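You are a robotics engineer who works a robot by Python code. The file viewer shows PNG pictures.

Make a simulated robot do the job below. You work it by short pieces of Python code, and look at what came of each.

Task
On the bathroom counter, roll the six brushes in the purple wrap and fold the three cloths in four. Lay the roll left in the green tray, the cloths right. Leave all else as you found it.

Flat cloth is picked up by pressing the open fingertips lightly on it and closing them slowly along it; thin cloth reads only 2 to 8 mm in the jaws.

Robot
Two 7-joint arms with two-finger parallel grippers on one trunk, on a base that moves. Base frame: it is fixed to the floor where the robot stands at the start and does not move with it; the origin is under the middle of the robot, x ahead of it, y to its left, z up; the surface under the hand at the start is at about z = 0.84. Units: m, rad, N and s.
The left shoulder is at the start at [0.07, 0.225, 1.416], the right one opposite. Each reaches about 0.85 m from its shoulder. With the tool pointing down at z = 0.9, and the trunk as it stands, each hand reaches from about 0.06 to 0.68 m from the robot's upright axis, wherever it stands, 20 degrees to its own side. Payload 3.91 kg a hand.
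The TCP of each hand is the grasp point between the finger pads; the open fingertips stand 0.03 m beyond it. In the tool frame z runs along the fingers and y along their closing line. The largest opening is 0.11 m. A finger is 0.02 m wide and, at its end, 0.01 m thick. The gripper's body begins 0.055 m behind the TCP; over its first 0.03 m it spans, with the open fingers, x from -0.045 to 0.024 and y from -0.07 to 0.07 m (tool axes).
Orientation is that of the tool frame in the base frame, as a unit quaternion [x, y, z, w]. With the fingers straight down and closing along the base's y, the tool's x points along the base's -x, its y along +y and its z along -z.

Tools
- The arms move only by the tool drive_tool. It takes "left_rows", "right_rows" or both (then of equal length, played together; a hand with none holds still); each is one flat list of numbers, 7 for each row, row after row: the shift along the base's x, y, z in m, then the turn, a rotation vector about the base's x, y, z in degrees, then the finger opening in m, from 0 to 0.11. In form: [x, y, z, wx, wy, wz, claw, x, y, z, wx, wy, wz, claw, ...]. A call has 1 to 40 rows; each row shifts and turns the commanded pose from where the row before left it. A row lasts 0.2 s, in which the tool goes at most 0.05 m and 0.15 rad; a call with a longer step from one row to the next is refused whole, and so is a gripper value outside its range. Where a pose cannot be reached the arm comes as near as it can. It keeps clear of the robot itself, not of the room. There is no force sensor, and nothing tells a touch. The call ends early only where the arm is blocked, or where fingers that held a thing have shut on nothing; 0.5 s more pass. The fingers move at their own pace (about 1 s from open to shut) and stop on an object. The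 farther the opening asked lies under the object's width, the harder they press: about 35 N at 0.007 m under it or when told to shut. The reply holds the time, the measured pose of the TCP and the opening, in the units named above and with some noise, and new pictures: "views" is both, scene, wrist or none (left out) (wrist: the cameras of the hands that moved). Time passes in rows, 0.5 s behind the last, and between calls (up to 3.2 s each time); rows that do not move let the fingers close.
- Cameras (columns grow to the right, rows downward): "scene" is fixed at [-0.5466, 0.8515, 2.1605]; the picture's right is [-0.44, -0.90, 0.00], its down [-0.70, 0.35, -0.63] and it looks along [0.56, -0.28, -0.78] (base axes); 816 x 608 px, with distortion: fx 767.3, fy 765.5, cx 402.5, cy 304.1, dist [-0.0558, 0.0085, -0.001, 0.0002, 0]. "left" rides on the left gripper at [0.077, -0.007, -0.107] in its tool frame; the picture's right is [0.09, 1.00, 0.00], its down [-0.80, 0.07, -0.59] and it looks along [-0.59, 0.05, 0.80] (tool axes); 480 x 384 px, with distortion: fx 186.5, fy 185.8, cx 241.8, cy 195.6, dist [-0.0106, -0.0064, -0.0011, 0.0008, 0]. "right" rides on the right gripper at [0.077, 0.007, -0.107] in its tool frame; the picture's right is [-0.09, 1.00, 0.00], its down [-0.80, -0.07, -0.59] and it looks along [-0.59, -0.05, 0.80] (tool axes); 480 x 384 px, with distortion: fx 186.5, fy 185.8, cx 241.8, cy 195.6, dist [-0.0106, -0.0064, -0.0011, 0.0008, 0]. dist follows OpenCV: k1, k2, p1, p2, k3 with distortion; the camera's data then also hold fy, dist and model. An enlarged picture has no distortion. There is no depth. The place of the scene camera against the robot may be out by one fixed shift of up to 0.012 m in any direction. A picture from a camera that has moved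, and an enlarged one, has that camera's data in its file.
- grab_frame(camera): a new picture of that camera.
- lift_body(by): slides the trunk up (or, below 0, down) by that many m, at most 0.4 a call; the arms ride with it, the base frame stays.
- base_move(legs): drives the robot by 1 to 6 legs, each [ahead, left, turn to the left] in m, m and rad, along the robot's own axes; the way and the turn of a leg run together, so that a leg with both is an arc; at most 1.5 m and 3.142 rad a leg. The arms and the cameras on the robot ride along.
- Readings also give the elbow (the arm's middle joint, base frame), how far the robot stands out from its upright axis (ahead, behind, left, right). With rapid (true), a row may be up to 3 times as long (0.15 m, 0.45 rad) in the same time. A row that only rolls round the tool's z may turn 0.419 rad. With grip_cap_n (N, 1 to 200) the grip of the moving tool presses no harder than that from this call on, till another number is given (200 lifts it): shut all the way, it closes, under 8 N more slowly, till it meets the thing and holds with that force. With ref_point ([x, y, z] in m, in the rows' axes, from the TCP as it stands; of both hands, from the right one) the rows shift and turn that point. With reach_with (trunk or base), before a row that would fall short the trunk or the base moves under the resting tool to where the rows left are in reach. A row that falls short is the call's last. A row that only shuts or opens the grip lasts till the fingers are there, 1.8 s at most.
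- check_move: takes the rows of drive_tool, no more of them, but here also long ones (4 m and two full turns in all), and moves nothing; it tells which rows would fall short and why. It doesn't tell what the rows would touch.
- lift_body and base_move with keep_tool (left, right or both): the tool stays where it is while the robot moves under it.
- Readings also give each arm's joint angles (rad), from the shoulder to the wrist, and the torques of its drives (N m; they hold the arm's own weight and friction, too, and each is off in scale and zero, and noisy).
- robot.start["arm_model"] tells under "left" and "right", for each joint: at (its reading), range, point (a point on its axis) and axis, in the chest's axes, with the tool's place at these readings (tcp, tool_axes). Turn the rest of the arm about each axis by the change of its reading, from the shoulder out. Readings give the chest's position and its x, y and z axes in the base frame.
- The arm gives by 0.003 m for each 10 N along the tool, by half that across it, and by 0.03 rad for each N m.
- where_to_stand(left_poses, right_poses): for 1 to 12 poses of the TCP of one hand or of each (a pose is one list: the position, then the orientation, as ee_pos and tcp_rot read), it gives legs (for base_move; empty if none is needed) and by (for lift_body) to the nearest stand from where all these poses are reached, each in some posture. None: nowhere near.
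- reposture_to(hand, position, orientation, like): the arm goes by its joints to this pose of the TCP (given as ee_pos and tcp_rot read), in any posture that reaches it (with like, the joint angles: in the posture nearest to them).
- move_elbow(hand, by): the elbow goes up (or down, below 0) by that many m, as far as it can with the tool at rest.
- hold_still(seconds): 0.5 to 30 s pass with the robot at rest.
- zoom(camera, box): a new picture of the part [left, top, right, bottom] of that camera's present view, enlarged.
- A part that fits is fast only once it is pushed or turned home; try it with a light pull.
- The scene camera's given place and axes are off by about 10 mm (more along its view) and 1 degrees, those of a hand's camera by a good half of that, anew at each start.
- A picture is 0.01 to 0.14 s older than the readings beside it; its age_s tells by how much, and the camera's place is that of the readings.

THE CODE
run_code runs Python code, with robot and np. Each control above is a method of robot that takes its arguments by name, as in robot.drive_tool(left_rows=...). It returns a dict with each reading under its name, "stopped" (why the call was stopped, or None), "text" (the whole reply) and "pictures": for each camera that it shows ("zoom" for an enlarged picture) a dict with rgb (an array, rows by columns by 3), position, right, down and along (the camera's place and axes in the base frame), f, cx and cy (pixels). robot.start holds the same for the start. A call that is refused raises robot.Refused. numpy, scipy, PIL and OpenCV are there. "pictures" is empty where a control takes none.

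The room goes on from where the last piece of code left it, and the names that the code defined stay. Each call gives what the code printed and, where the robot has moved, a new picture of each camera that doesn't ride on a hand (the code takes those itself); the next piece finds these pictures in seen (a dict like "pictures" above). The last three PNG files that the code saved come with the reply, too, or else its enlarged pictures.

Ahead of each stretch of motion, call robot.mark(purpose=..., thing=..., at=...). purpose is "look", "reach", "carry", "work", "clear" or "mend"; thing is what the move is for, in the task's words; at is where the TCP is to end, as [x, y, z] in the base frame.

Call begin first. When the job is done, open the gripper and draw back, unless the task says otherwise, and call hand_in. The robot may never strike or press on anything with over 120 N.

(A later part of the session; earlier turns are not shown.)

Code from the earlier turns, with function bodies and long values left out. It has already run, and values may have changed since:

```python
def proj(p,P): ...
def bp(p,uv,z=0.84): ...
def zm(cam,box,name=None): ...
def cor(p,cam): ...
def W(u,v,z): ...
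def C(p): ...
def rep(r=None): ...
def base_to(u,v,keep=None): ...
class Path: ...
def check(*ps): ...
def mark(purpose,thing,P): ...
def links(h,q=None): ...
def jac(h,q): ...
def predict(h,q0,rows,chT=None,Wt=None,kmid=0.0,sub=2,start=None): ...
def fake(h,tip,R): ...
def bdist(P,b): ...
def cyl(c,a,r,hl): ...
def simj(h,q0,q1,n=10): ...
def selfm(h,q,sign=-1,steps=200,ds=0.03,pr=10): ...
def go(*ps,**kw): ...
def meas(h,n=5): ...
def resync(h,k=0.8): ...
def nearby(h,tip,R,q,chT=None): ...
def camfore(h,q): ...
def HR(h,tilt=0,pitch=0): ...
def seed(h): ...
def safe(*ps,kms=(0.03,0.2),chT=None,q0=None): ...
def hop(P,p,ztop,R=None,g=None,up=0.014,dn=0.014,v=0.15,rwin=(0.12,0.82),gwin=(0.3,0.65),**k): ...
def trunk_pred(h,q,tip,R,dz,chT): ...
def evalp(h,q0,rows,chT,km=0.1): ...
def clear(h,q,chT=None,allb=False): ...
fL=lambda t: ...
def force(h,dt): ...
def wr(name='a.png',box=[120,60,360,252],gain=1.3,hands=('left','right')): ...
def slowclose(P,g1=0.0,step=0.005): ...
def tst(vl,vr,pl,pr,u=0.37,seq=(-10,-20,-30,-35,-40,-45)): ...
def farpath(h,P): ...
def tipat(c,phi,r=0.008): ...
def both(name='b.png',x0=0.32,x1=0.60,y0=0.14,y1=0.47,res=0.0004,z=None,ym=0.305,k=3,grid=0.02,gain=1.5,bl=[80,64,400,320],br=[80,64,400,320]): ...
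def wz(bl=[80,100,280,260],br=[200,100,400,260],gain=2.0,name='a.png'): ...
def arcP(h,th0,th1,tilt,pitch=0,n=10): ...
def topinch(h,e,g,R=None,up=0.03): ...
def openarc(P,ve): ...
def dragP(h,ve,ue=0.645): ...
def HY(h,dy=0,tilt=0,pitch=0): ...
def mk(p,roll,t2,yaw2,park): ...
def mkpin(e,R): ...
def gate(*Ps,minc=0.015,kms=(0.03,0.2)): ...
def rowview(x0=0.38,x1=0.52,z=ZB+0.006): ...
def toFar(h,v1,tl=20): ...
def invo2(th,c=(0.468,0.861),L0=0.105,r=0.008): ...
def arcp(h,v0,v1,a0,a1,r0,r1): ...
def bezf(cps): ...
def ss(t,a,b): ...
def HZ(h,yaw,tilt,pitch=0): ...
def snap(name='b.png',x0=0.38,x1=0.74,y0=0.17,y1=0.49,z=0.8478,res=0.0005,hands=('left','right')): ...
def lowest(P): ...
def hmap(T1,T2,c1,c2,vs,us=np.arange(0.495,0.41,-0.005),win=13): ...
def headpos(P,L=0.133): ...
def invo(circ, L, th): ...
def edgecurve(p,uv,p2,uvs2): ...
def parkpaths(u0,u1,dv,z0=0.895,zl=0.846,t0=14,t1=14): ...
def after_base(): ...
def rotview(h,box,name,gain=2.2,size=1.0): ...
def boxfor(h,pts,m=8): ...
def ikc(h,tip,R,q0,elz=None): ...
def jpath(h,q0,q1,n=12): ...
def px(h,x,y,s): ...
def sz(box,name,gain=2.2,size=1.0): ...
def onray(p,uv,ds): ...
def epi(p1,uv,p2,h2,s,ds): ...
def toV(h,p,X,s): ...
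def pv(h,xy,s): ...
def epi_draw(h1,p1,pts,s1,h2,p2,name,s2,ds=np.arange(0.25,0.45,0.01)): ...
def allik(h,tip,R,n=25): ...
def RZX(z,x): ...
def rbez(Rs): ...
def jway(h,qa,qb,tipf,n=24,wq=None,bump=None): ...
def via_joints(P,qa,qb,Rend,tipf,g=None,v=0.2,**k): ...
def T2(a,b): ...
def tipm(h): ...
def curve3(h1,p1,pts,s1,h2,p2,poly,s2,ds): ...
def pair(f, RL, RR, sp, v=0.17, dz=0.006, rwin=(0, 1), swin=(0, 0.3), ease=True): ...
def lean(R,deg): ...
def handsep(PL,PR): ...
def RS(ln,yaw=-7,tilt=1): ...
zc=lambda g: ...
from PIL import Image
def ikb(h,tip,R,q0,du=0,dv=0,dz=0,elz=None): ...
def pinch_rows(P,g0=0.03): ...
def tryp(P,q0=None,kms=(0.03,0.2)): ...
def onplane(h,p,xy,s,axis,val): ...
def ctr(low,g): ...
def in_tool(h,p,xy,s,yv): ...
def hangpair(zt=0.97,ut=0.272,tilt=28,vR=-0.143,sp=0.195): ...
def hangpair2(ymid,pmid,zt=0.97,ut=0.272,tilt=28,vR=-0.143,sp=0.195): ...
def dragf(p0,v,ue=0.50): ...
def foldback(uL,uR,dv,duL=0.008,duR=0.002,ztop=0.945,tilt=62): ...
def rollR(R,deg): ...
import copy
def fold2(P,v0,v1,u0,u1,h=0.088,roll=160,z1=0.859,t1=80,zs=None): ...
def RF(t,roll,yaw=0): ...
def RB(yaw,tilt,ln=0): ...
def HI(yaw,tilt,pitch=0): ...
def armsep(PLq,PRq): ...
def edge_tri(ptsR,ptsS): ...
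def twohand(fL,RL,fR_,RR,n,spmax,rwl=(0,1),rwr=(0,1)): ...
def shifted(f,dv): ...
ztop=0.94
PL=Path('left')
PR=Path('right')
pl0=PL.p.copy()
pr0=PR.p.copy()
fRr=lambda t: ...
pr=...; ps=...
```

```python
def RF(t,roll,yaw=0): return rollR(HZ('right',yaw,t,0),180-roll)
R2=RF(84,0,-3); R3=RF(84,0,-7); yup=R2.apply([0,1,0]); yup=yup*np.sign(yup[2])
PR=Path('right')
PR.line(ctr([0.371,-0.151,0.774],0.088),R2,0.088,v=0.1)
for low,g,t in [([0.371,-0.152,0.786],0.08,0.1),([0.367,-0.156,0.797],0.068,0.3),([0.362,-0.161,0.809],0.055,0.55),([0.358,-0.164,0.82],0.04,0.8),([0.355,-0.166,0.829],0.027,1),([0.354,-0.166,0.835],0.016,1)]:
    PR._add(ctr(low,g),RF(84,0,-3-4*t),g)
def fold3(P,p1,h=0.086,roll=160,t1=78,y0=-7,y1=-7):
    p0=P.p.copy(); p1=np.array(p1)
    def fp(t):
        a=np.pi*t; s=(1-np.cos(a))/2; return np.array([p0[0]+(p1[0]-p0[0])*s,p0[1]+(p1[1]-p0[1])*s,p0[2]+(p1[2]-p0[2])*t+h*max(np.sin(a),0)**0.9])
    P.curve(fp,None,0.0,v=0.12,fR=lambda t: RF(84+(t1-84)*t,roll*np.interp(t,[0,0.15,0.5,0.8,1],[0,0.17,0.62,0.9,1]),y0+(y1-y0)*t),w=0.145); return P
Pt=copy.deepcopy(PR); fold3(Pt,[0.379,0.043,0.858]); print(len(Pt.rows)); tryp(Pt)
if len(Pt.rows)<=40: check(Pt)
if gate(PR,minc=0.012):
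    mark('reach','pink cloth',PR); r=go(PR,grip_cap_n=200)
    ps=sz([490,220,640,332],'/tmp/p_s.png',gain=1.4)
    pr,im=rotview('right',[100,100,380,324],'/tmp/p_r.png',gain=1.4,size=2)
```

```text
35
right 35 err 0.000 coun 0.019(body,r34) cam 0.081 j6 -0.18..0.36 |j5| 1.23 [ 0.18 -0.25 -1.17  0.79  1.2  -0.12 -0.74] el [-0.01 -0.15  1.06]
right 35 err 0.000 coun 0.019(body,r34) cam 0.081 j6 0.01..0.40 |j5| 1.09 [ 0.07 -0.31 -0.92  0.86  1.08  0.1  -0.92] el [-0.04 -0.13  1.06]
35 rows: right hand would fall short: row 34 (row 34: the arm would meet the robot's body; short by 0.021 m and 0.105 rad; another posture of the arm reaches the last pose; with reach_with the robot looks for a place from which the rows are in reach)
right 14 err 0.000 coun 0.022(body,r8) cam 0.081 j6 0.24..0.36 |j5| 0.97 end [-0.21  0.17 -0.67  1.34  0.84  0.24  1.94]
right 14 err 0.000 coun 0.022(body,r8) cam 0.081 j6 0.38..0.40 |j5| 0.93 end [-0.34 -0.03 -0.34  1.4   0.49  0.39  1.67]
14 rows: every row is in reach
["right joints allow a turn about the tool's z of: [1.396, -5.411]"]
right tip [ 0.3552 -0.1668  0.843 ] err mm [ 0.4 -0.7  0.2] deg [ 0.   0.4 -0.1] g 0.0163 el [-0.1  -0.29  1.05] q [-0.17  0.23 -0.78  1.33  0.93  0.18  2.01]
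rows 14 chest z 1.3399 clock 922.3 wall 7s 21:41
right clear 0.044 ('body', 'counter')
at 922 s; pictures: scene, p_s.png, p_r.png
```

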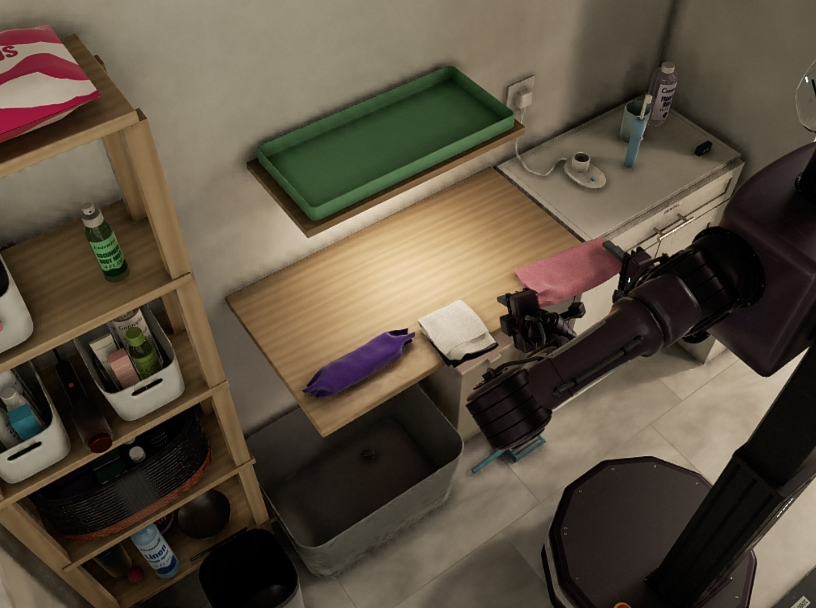

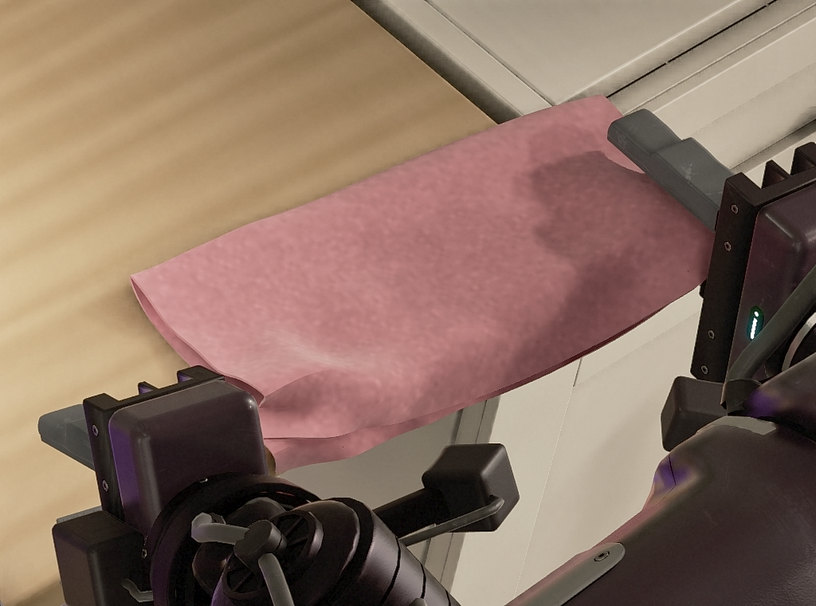

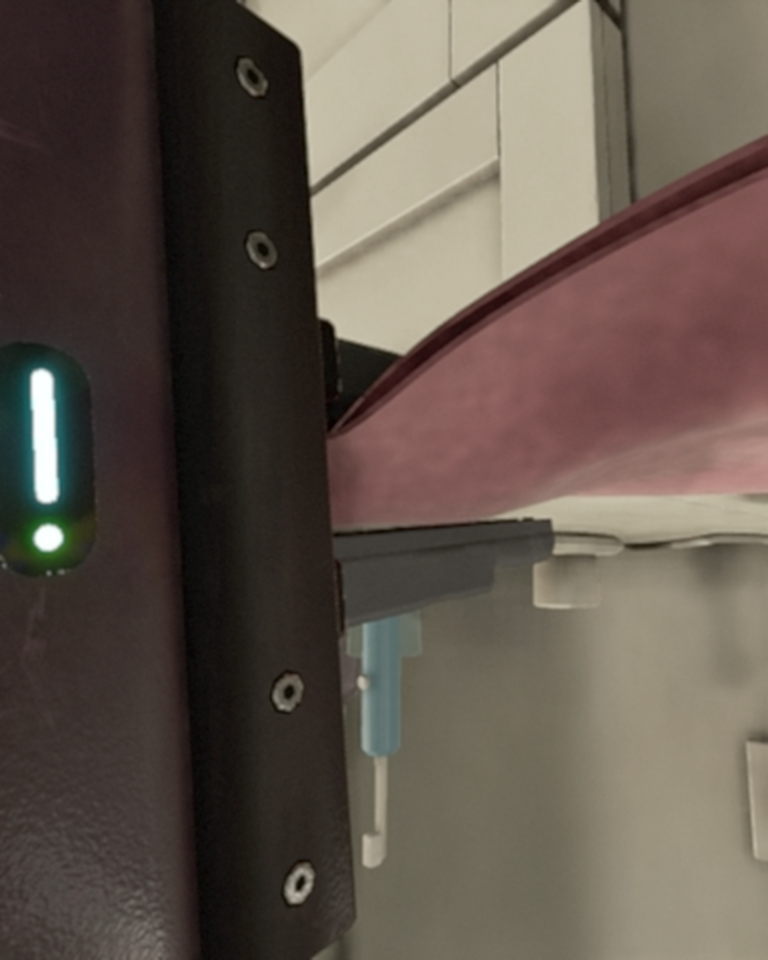

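```python
PR=Path('right'); PR.grip(0.0,1); r=go(PR,grip_cap_n=12)
robot.mark(purpose='work',thing='pink cloth',at=[float(x) for x in W(0.35,0.046,0.864)])
r=base_to(-0.135,0.07,keep='right'); print(r['stopped']); after_base(); rep()
PR=Path('right'); fold3(PR,[0.377,0.043,0.858],t1=77)
PL=Path('left'); pl0=PL.p.copy(); RL0=PL.R; n=len(PR.rows)
for k in range(1,n+1):
    t=k/n; PL._add(pl0+(np.array([0.33,0.29,0.96])-pl0)*t,rollR(HZ('left',-15,55,0),180*(1-t)*0.999) if False else rollR(HI(-15,55),-0.0),0.03)
print(n,min(handsep(PL,PR)))
if gate(PR,minc=0.014):
    mark('work','pink cloth',PR); r=go(PR)
    ps=sz([490,240,610,330],'/tmp/p_s.png',gain=1.4)
    pr,im=rotview('right',[100,40,380,264],'/tmp/p_r.png',gain=1.4,size=2)
```

```text
["right joints allow a turn about the tool's z of: [1.396, -5.411]"]
right tip [ 0.3557 -0.1668  0.8428] err mm [ 0.8 -0.7 -0.2] deg [-0.1  0.  -0.1] g 0.0033 el [-0.1  -0.29  1.05] q [-0.17  0.22 -0.78  1.32  0.93  0.18  2.01]
rows 1 chest z 1.3399 clock 924.3 wall 6s 21:41
right clear 0.044 ('body', 'counter')
None
left p [0.2661 0.2937 0.9675] z [ 0.791 -0.209 -0.575] y [-0.56  0.15 -0.82] g 0.0299 el [-0.039  0.583  1.274] q [ 0.4   1.4  -1.48  2.25  0.52 -0.55  2.58]
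right p [ 0.3254 -0.1645  0.8459] z [ 0.987 -0.121 -0.105] y [ 0.1  -0.01  0.99] g 0.0037 el [-0.113 -0.263  1.062] q [-0.21  0.4  -0.7   1.39  0.87  0.17  2.13]
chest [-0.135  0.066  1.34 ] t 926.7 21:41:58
21 0.128
right 21 err 0.000 coun 0.021(body,r20) cam 0.081 j6 -0.27..0.14 |j5| 1.21 end [ 0.14  0.05 -1.2   1.14  1.19 -0.23 -0.76]
right 21 err 0.000 coun 0.021(body,r20) cam 0.081 j6 -0.13..0.16 |j5| 1.07 end [ 0.01 -0.02 -0.98  1.18  1.06 -0.05 -0.9 ]
21 rows: every row is in reach
["right joints allow a turn about the tool's z of: [2.618, -2.967]"]
right tip [0.3771 0.0439 0.8584] err mm [0.1 0.7 0.6] deg [0.2 0.2 0.2] g 0.0035 el [-0.01 -0.16  1.04] q [ 0.17  0.08 -1.27  1.15  1.22 -0.29 -0.73]
rows 21 chest z 1.3404 clock 931.3 wall 19s 21:42
right clear 0.025 ('body', 'counter')
at 931 s; pictures: scene, p_s.png, p_r.png
```

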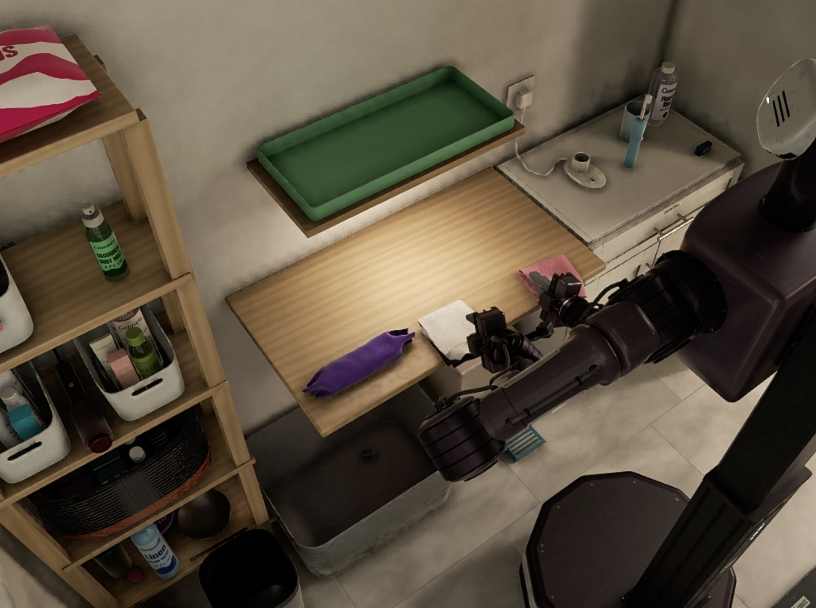

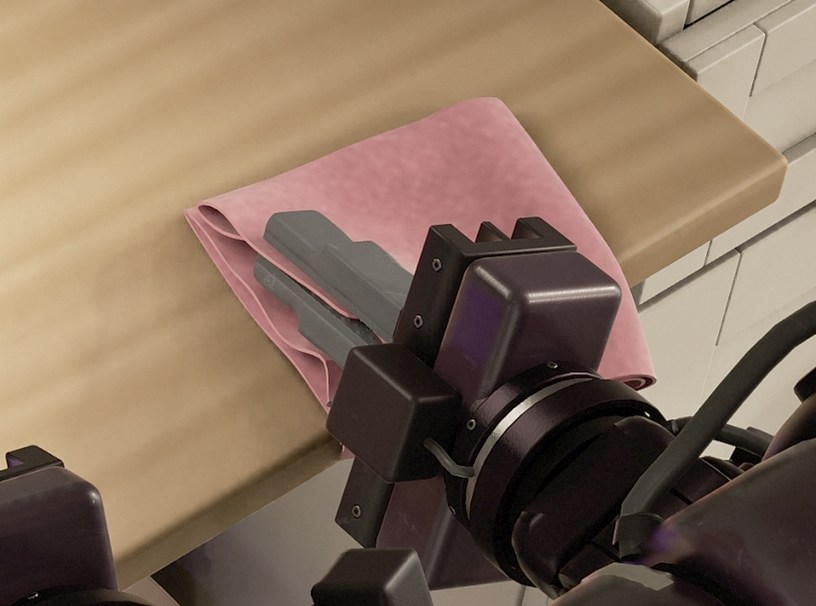

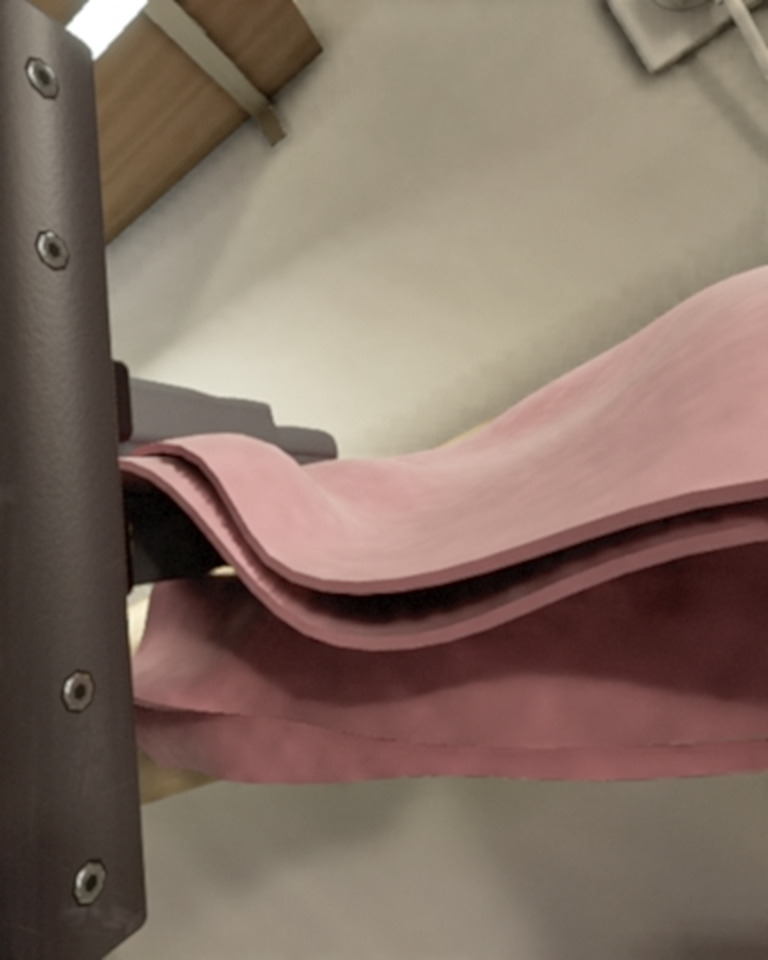

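```python
import inspect
rep()
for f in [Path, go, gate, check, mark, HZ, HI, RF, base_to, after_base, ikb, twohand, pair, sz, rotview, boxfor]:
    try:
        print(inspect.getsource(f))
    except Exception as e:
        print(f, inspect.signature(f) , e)
```

```text
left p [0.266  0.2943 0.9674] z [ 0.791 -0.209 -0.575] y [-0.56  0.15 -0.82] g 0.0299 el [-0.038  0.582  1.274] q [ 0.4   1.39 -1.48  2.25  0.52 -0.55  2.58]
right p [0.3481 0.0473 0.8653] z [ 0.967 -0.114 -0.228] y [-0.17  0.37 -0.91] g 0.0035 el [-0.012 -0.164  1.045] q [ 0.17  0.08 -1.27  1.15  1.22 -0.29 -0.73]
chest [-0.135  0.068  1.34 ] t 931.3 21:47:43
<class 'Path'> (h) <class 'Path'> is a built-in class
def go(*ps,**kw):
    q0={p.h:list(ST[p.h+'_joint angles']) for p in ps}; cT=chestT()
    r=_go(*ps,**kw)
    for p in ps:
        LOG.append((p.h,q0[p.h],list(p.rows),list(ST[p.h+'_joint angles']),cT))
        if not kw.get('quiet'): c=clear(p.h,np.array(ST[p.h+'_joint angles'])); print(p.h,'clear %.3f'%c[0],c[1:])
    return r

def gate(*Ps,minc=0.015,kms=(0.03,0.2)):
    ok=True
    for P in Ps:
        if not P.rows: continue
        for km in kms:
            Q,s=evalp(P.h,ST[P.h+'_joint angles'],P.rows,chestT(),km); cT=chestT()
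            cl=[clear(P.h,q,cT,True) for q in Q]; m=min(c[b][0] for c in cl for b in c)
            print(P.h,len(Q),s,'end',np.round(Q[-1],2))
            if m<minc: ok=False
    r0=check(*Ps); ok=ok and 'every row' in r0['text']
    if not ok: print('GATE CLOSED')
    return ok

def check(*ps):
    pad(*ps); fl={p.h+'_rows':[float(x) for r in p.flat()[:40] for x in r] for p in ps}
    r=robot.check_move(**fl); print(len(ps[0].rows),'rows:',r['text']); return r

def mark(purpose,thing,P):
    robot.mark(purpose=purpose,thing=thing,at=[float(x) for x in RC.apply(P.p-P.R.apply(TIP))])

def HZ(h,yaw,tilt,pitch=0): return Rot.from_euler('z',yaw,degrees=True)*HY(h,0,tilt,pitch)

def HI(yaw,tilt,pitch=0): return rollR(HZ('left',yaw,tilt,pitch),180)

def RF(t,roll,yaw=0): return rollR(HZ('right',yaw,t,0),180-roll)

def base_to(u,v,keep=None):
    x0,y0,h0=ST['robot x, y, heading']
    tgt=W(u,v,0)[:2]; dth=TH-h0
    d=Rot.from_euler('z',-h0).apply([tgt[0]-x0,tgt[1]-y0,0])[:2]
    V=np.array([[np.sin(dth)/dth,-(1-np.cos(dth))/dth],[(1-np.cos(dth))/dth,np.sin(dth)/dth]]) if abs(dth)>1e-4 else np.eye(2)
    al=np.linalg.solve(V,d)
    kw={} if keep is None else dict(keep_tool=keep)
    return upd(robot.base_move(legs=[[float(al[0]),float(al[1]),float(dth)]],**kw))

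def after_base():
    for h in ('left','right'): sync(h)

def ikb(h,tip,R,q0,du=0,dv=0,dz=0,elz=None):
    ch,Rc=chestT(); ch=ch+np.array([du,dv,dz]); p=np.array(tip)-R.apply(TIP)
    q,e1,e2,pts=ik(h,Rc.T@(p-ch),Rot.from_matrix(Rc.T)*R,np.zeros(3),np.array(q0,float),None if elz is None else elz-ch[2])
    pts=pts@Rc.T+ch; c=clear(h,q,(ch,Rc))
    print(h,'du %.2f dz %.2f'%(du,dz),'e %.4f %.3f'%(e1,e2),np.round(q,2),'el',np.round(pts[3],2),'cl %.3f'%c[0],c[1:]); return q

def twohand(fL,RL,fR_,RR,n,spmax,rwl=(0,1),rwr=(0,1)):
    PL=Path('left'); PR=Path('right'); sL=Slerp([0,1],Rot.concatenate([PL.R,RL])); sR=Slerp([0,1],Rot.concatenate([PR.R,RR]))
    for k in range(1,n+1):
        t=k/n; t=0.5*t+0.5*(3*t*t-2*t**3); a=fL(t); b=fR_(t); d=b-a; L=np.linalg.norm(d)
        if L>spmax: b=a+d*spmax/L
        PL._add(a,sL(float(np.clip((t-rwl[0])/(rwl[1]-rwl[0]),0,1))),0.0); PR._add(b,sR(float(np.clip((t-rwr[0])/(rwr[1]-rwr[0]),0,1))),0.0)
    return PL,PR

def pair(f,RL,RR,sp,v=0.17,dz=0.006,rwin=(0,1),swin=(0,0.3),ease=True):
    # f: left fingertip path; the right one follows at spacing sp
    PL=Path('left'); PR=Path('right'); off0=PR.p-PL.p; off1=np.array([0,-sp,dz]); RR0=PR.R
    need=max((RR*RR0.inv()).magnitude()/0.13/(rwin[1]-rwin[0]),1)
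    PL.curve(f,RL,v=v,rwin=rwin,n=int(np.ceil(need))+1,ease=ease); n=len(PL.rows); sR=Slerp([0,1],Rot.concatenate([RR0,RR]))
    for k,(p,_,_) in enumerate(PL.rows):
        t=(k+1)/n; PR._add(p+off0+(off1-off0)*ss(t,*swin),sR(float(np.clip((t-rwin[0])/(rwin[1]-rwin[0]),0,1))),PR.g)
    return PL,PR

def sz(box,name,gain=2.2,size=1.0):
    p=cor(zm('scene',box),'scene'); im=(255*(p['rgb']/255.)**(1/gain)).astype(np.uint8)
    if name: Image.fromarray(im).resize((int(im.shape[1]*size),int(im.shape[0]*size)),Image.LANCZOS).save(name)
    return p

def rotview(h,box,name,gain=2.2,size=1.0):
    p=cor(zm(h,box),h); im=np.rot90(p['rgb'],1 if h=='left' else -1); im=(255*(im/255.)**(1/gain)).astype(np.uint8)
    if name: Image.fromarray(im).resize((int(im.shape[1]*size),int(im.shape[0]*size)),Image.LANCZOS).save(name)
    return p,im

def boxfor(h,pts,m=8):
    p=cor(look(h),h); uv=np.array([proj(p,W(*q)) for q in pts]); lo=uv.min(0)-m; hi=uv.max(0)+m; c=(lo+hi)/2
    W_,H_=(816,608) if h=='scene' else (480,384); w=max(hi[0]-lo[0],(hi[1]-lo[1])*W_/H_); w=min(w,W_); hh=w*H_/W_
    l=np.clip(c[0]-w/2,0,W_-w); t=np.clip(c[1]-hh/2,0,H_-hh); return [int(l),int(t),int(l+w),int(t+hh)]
at 931 s; pictures: none, as the robot has not moved
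```

```python
p=sz(boxfor('scene',[(0.26,-0.12,0.84),(0.5,-0.12,0.84),(0.26,0.4,0.84),(0.5,0.4,0.84)]),'a.png')
p,im=rotview('right',[0,0,480,384],'b.png')
```

```text
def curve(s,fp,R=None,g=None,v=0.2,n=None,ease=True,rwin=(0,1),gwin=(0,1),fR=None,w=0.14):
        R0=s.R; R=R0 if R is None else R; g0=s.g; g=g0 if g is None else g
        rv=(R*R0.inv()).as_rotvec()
at 931 s; pictures: a.png, b.png
```

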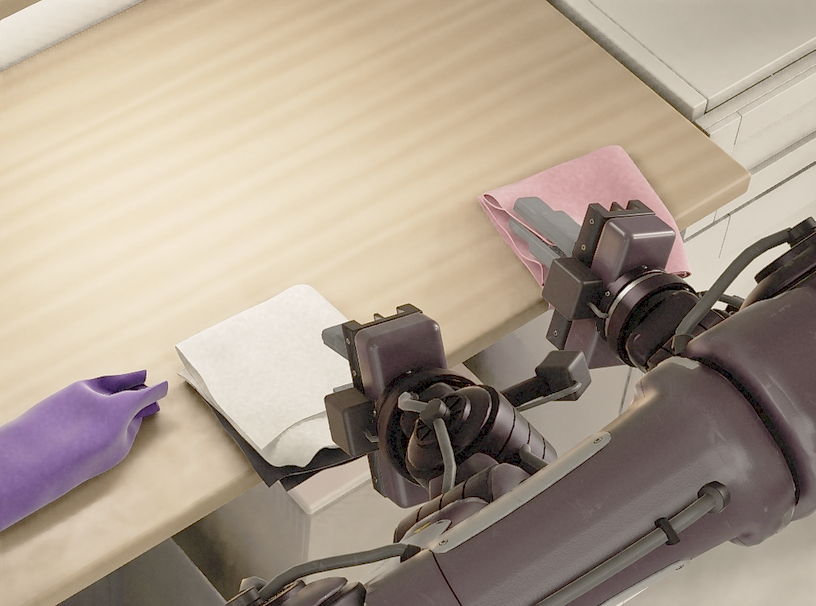

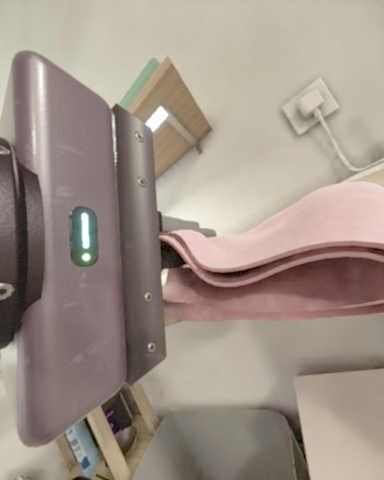

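```python
PR=Path('right'); p1=PR.p.copy()
PR.hold(1,0.014); PR.hold(2)
PR.curve(bezf([p1,p1+[0,0.03,0.006],p1+[-0.005,0.05,0.02],p1+[-0.02,0.05,0.05]]),RF(68,150,6),g=0.016,v=0.09)
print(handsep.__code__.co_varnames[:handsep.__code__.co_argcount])
if gate(PR,minc=0.004):
    mark('clear','pink cloth',PR); go(PR,grip_cap_n=200)
    p=sz(boxfor('scene',[(0.26,-0.12,0.84),(0.5,-0.12,0.84),(0.26,0.4,0.84),(0.5,0.4,0.84)]),'a.png')
    p,im=rotview('right',[0,0,480,384],'b.png')
```

```text
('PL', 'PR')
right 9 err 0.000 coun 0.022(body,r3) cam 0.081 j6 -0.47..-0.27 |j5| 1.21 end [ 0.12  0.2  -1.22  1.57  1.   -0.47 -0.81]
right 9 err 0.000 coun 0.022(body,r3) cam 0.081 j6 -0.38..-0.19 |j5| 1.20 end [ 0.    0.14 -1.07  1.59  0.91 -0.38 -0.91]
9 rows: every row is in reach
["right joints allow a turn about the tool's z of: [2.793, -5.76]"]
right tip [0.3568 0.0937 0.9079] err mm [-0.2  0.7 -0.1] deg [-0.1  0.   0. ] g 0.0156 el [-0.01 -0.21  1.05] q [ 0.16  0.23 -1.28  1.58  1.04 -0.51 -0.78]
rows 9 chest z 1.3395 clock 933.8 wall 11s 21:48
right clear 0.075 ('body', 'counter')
at 934 s; pictures: scene, a.png, b.png
```

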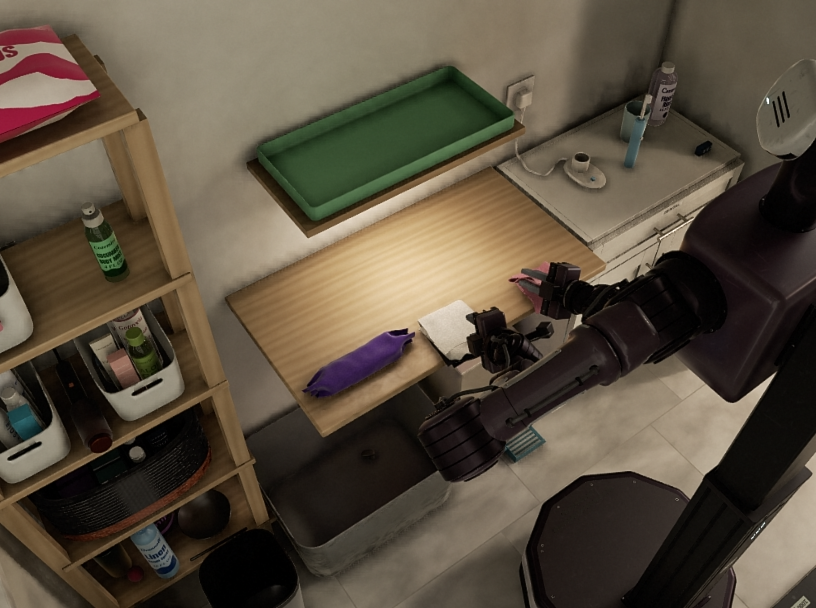

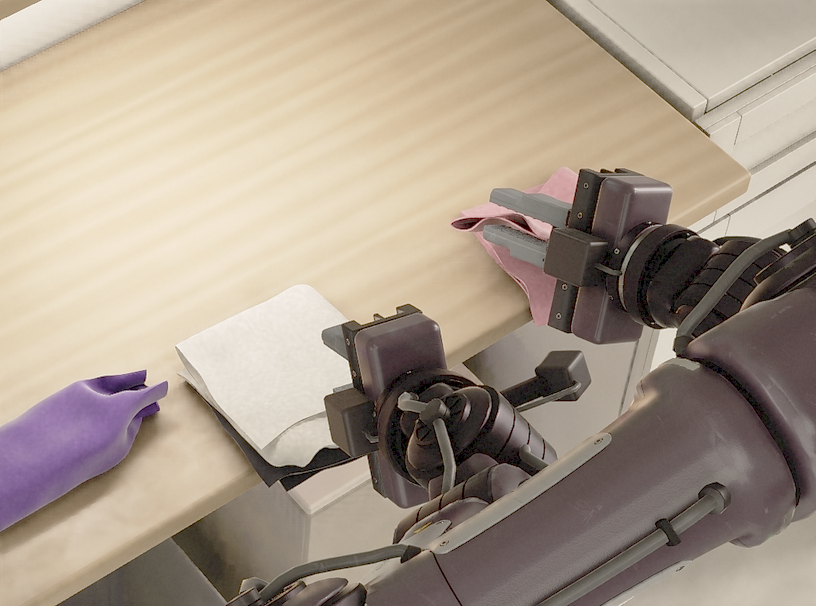

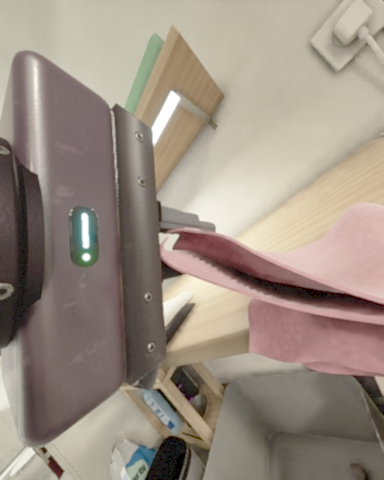

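```python
pS=sz(boxfor('scene',[(0.28,-0.06,0.84),(0.44,-0.06,0.84),(0.28,0.14,0.84),(0.44,0.14,0.9)]),'a.png')
pR,im=rotview('right',[90,0,330,192],'b.png')
pL=cor(zm('left',boxfor('left',[(0.28,-0.06,0.84),(0.44,-0.06,0.84),(0.28,0.14,0.84),(0.44,0.14,0.92)])),'left')
Image.fromarray((255*(np.rot90(pL['rgb'],-1)/255.)**(1/2.0)).astype(np.uint8)).save('c.png')
print(pL['rgb'].shape)
```

```text
(384, 480, 3)
at 934 s; pictures: a.png, b.png, c.png
```

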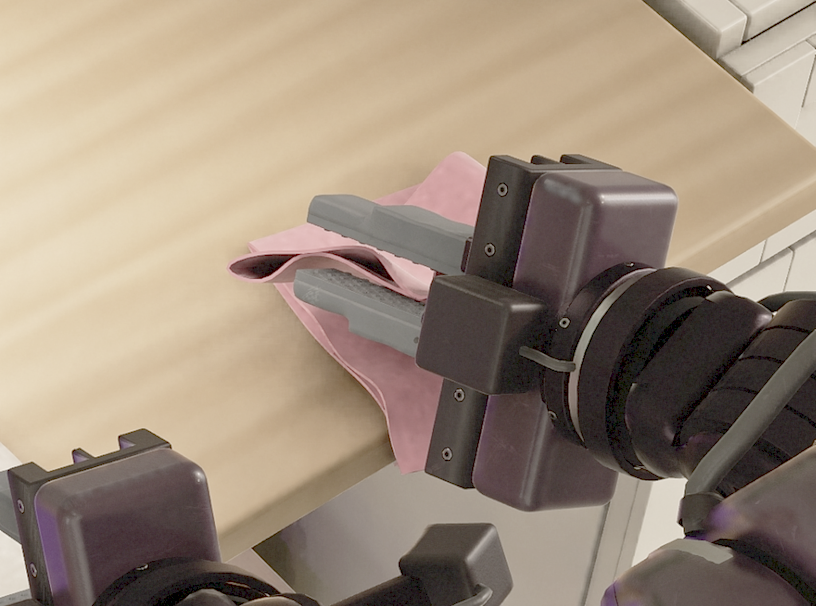

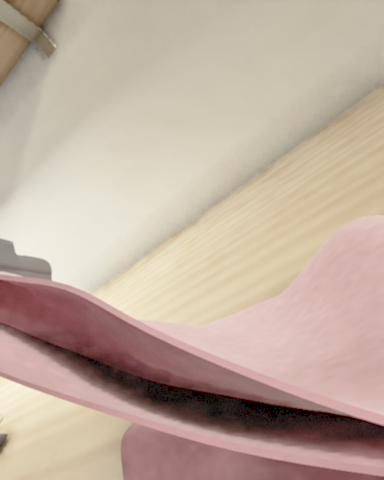

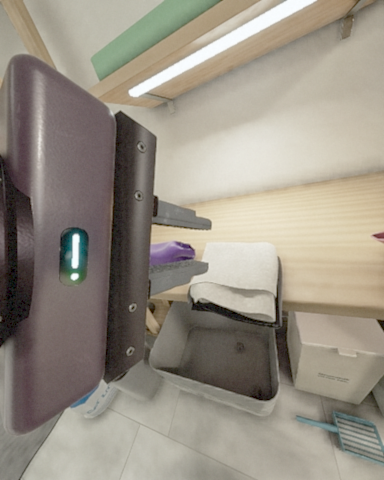

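```python
for nm,xy,z in [('low spine corner',(272,282),0.843),('low edge',(330,350),0.843),('low edge2',(385,425),0.843),('low hem corner',(402,472),0.835),('far right corner',(460,152),0.85),('far',(250,245),0.86)]:
    print(nm,np.round(C(bp(pS,xy,z)),3))
P=Path('right'); 
for nm,d in [('tip',0),('tcp',0.03),('palm',0.085)]:
    q=P.p-P.R.apply([0,0,d]); print(nm,np.round(q,3),np.round(proj(pS,W(*q))))
for z in (0.89,0.90,0.91): print('upper spine corner',np.round(C(bp(pS,(229,268),z)),3),'mid',np.round(C(bp(pS,(330,255),z+0.01)),3))
pR,im=rotview('right',[170,90,320,210],'b.png',size=1.5)
pS2=sz(boxfor('scene',[(0.29,0.07,0.93),(0.39,0.09,0.9),(0.33,0.11,0.9),(0.33,0.06,0.9)],m=4),'a.png')
```

```text
low spine corner [0.39  0.077 0.843]
low edge [0.353 0.081 0.843]
low edge2 [0.315 0.088 0.843]
low hem corner [0.299 0.093 0.835]
far right corner [ 0.394 -0.017  0.85 ]
far [0.398 0.083 0.86 ]
tip [0.357 0.093 0.908] [317. 239.]
tcp [0.329 0.09  0.919] [379. 262.]
palm [0.279 0.085 0.94 ] [497. 307.]
upper spine corner [0.376 0.115 0.89 ] mid [0.353 0.089 0.9  ]
upper spine corner [0.369 0.122 0.9  ] mid [0.347 0.096 0.91 ]
upper spine corner [0.363 0.128 0.91 ] mid [0.341 0.102 0.92 ]
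at 934 s; pictures: b.png, a.png
```

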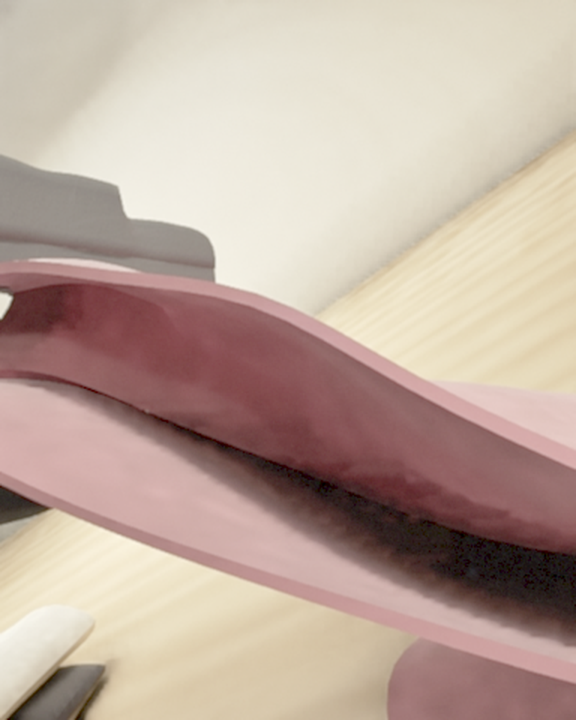

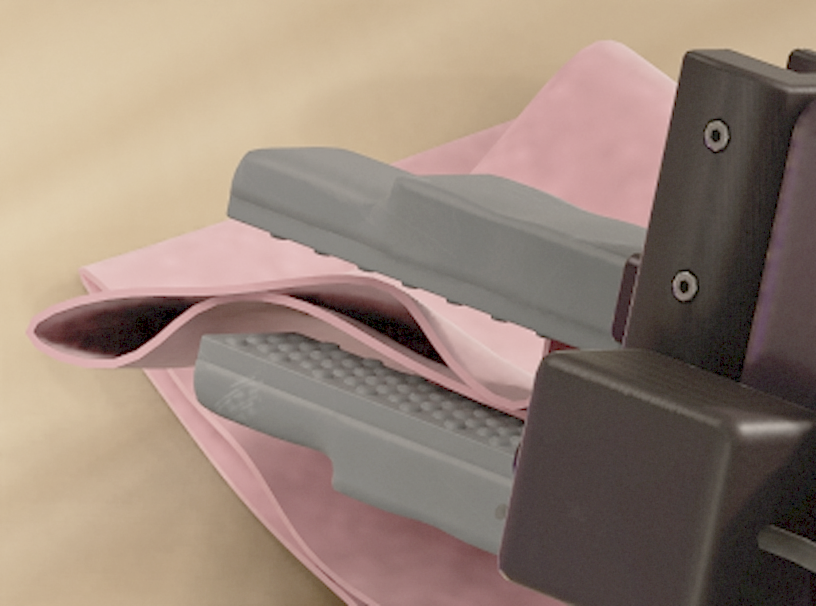

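```python
PR=Path('right'); p0=PR.p.copy(); R1=RF(77,160,-8); p1=np.array([0.364,0.060,0.869])
PR.curve(bezf([p0,p0+[0.003,-0.022,-0.010],p1]),R1,v=0.09)
yup=R1.apply([0,1,0]); yup=yup*np.sign(yup[2]); low=p1-yup*0.008
for g in (0.026,0.036,0.046): PR._add(low+yup*g/2,R1,g)
PR.hold(1)
if gate(PR,minc=0.004):
    mark('mend','pink cloth',PR); go(PR,grip_cap_n=200)
    pS=sz(boxfor('scene',[(0.28,-0.06,0.84),(0.44,-0.06,0.84),(0.28,0.14,0.84),(0.44,0.14,0.9)]),'a.png')
    p,im=rotview('right',[0,0,480,384],'b.png')
```

```text
right 9 err 0.000 coun 0.034(body,r6) cam 0.081 j6 -0.48..-0.28 |j5| 1.27 end [ 0.14  0.05 -1.24  1.23  1.26 -0.28 -0.84]
right 9 err 0.000 coun 0.034(body,r6) cam 0.081 j6 -0.47..-0.13 |j5| 1.20 end [ 0.02 -0.01 -1.06  1.27  1.15 -0.13 -0.95]
9 rows: every row is in reach
["right joints allow a turn about the tool's z of: [2.269, -2.269]"]
right tip [0.3663 0.0553 0.8828] err mm [-0.2  0.8  0.1] deg [-0.1  0.1  0.1] g 0.046 el [-0.02 -0.16  1.04] q [ 0.13  0.06 -1.25  1.24  1.26 -0.28 -0.84]
rows 9 chest z 1.3404 clock 935.8 wall 7s 21:50
right clear 0.037 ('body', 'counter')
at 936 s; pictures: scene, a.png, b.png
```

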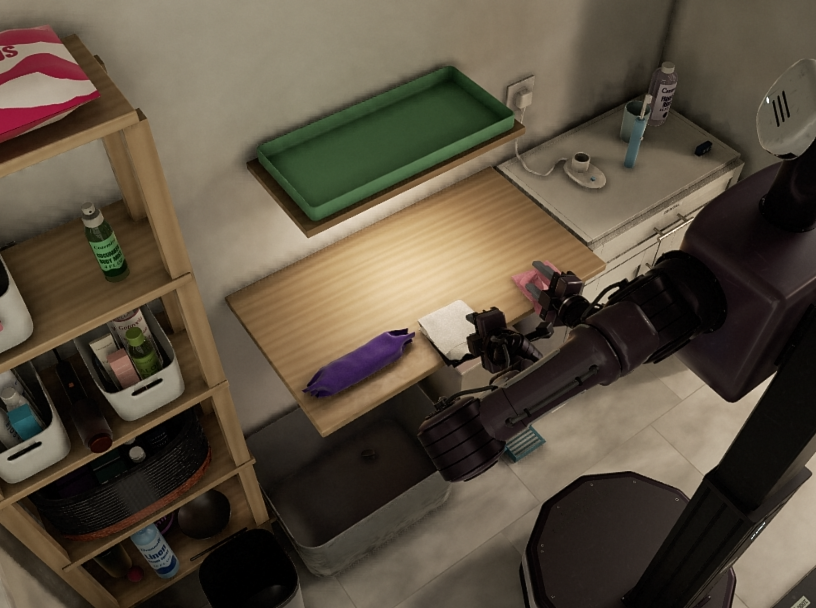

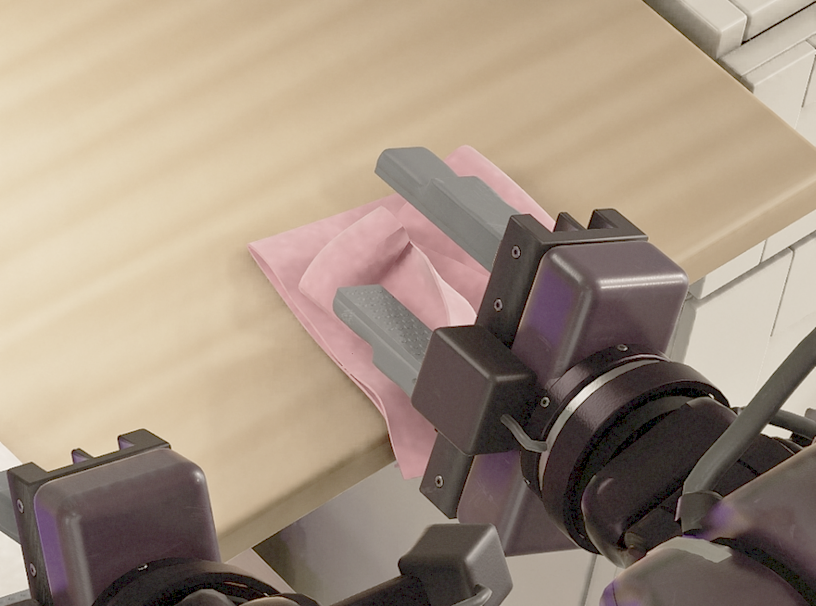

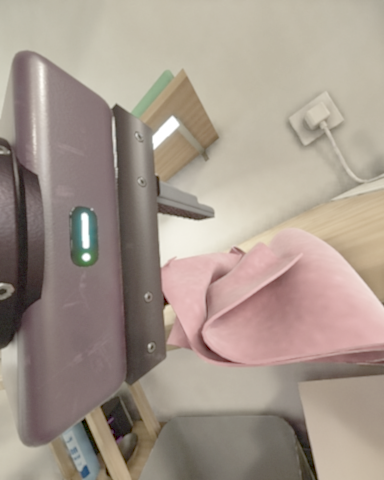

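```python
pS=sz(boxfor('scene',[(0.29,-0.02,0.84),(0.41,-0.02,0.84),(0.29,0.09,0.84),(0.41,0.09,0.86)],m=2),'a.png')
pR,im=rotview('right',[60,0,320,208],'b.png',size=1.8)
print(pR['rgb'].shape, np.round(C(pR['position']),3), np.round(C(pS['position']),3))
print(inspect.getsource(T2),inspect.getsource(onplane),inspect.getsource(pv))
```

```text
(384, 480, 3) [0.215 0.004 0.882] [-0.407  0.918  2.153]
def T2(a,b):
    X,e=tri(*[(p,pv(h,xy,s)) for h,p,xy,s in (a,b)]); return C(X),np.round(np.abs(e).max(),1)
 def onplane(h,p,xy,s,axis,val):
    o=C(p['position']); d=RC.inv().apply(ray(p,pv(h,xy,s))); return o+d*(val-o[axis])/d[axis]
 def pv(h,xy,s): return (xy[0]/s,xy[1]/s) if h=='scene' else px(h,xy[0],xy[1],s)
at 936 s; pictures: a.png, b.png
```

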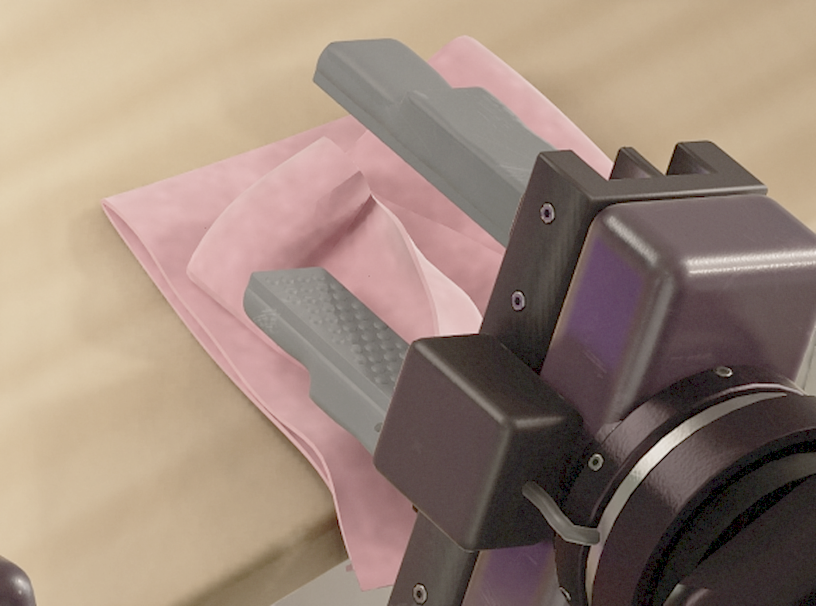

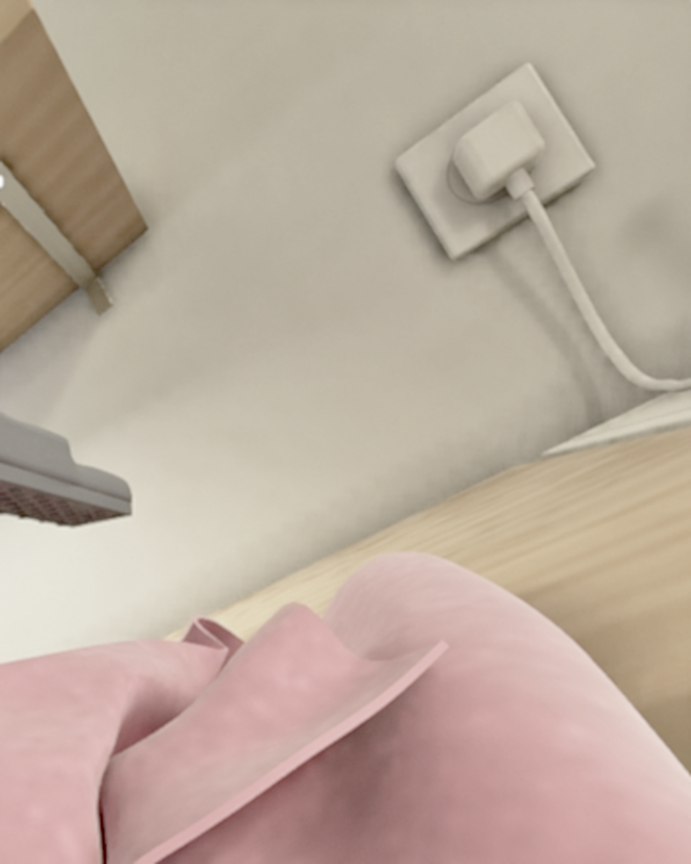

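```python
print('A',T2(('scene',pS,(361,172),1),('right',pR,(200,620),1.8)))
print('mound',T2(('scene',pS,(462,38),1),('right',pR,(400,553),1.8)))
pR0,im=rotview('right',[40,0,300,208],None)
pR1,im=rotview('right',[0,0,480,384],None)
pR2,im=rotview('right',[80,0,280,160],'b.png',size=1.5)
pR3,im=rotview('right',[80,90,280,250],'c.png',size=1.5)
for nm,xy in [('B hem corner',(445,645)),('C',(297,605)),('bend',(105,780))]:
    print(nm,[np.round(onplane('right',pR,xy,1.8,0,u),3) for u in (0.28,0.30,0.32,0.34)])
for nm,xy in [('bend far',(188,272)),('spine top',(328,138)),('edge',(400,220)),('edge2',(437,320)),('edge3',(478,310)),('low corner',(103,203)),('hem corner',(365,585))]:
    print(nm,[np.round(C(bp(pS,xy,z)),3) for z in (0.845,0.855,0.865)])
```

```text
A (array([0.36796563, 0.03624027, 0.86850529]), np.float64(4.7))
mound (array([ 0.38931929, -0.01293835,  0.86037519]), np.float64(0.9))
B hem corner [array([ 0.28 , -0.002,  0.864]), array([ 0.3  , -0.004,  0.859]), array([ 0.32 , -0.005,  0.854]), array([ 0.34 , -0.007,  0.848])]
C [array([0.28 , 0.008, 0.874]), array([0.3  , 0.009, 0.871]), array([0.32 , 0.01 , 0.869]), array([0.34 , 0.011, 0.866])]
bend [array([0.28 , 0.037, 0.864]), array([0.3  , 0.047, 0.859]), array([0.32 , 0.057, 0.853]), array([0.34 , 0.067, 0.848])]
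bend far [array([0.381, 0.072, 0.845]), array([0.375, 0.078, 0.855]), array([0.369, 0.085, 0.865])]
spine top [array([0.393, 0.021, 0.845]), array([0.387, 0.028, 0.855]), array([0.381, 0.035, 0.865])]
edge [array([0.366, 0.024, 0.845]), array([0.36 , 0.031, 0.855]), array([0.354, 0.038, 0.865])]
edge2 [array([0.339, 0.037, 0.845]), array([0.333, 0.044, 0.855]), array([0.328, 0.05 , 0.865])]
edge3 [array([0.336, 0.028, 0.845]), array([0.33 , 0.034, 0.855]), array([0.325, 0.041, 0.865])]
low corner [array([0.408, 0.074, 0.845]), array([0.402, 0.081, 0.855]), array([0.395, 0.087, 0.865])]
hem corner [array([0.292, 0.099, 0.845]), array([0.287, 0.105, 0.855]), array([0.281, 0.111, 0.865])]
at 936 s; pictures: b.png, c.png
```

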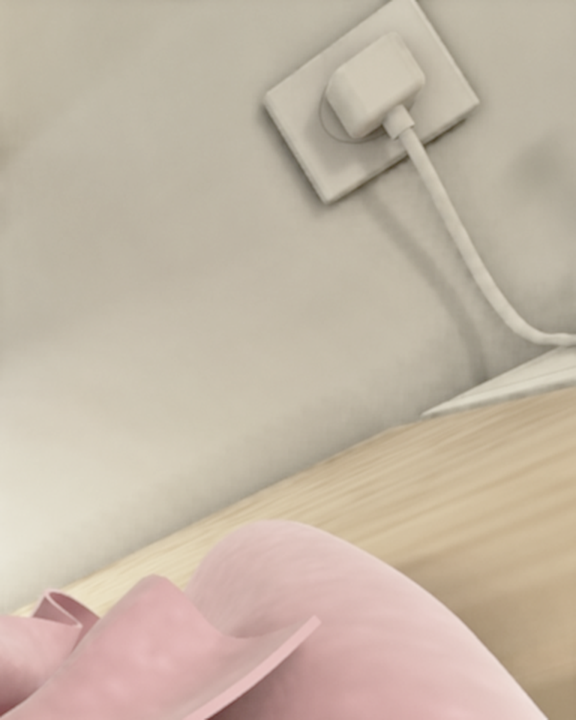

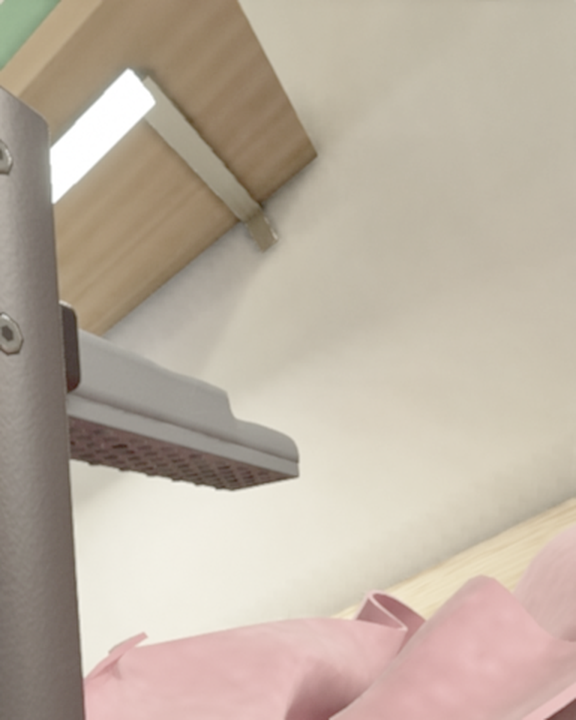

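```python
for xy in [(465,37),(520,80),(560,118),(608,165)]: print([np.round(C(bp(pS,xy,z)),3) for z in (0.85,0.857,0.863)])
PR=Path('right'); p0=PR.p.copy(); RP=RF(25,90,-6); p1=np.array([0.344,-0.012,0.895])
print(np.round(RP.as_matrix(),2))
PR.curve(bezf([p0,p0+[-0.003,0,0.05],p1+[0,0.01,0.06],p1]),RP,g=0.05,v=0.15,rwin=(0.08,0.9))
if gate(PR,minc=0.012):
    mark('mend','pink cloth',PR); go(PR,grip_cap_n=200)
    pS=sz(boxfor('scene',[(0.29,-0.04,0.84),(0.41,-0.04,0.84),(0.29,0.09,0.84),(0.41,0.09,0.86)],m=6),'a.png')
    pR=cor(zm('right',boxfor('right',[(0.28,-0.05,0.84),(0.41,-0.05,0.84),(0.28,0.10,0.84),(0.41,0.10,0.86)])),'right')
    Image.fromarray((255*(np.rot90(pR['rgb'],2)/255.)**(1/1.6)).astype(np.uint8)).resize((960,768),Image.LANCZOS).save('b.png')
```

```text
[array([ 0.395, -0.021,  0.85 ]), array([ 0.391, -0.016,  0.857]), array([ 0.387, -0.011,  0.863])]
[array([ 0.378, -0.022,  0.85 ]), array([ 0.374, -0.017,  0.857]), array([ 0.371, -0.013,  0.863])]
[array([ 0.365, -0.022,  0.85 ]), array([ 0.361, -0.016,  0.857]), array([ 0.357, -0.012,  0.863])]
[array([ 0.348, -0.021,  0.85 ]), array([ 0.344, -0.016,  0.857]), array([ 0.341, -0.011,  0.863])]
[[-0.9   0.1   0.42]
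 [ 0.09  0.99 -0.04]
 [-0.42 -0.   -0.91]]
right 13 err 0.000 coun 0.042(body,r1) cam 0.081 j6 -1.08..-0.30 |j5| 1.43 end [-0.01 -0.29 -0.47  1.71  1.3  -1.07 -0.82]
right 13 err 0.000 coun 0.042(body,r1) cam 0.080 j6 -1.10..-0.27 |j5| 1.42 end [ 0.   -0.25 -0.5   1.71  1.31 -1.1  -0.79]
13 rows: right hand would fall short: row 10, 11 (row 10: the arm would meet the robot's body; short by 0.008 m and 0.122 rad; another posture of the arm reaches the last pose; with reach_with the robot looks for a place from which the rows are in reach)
GATE CLOSED
at 936 s; pictures: scene
```

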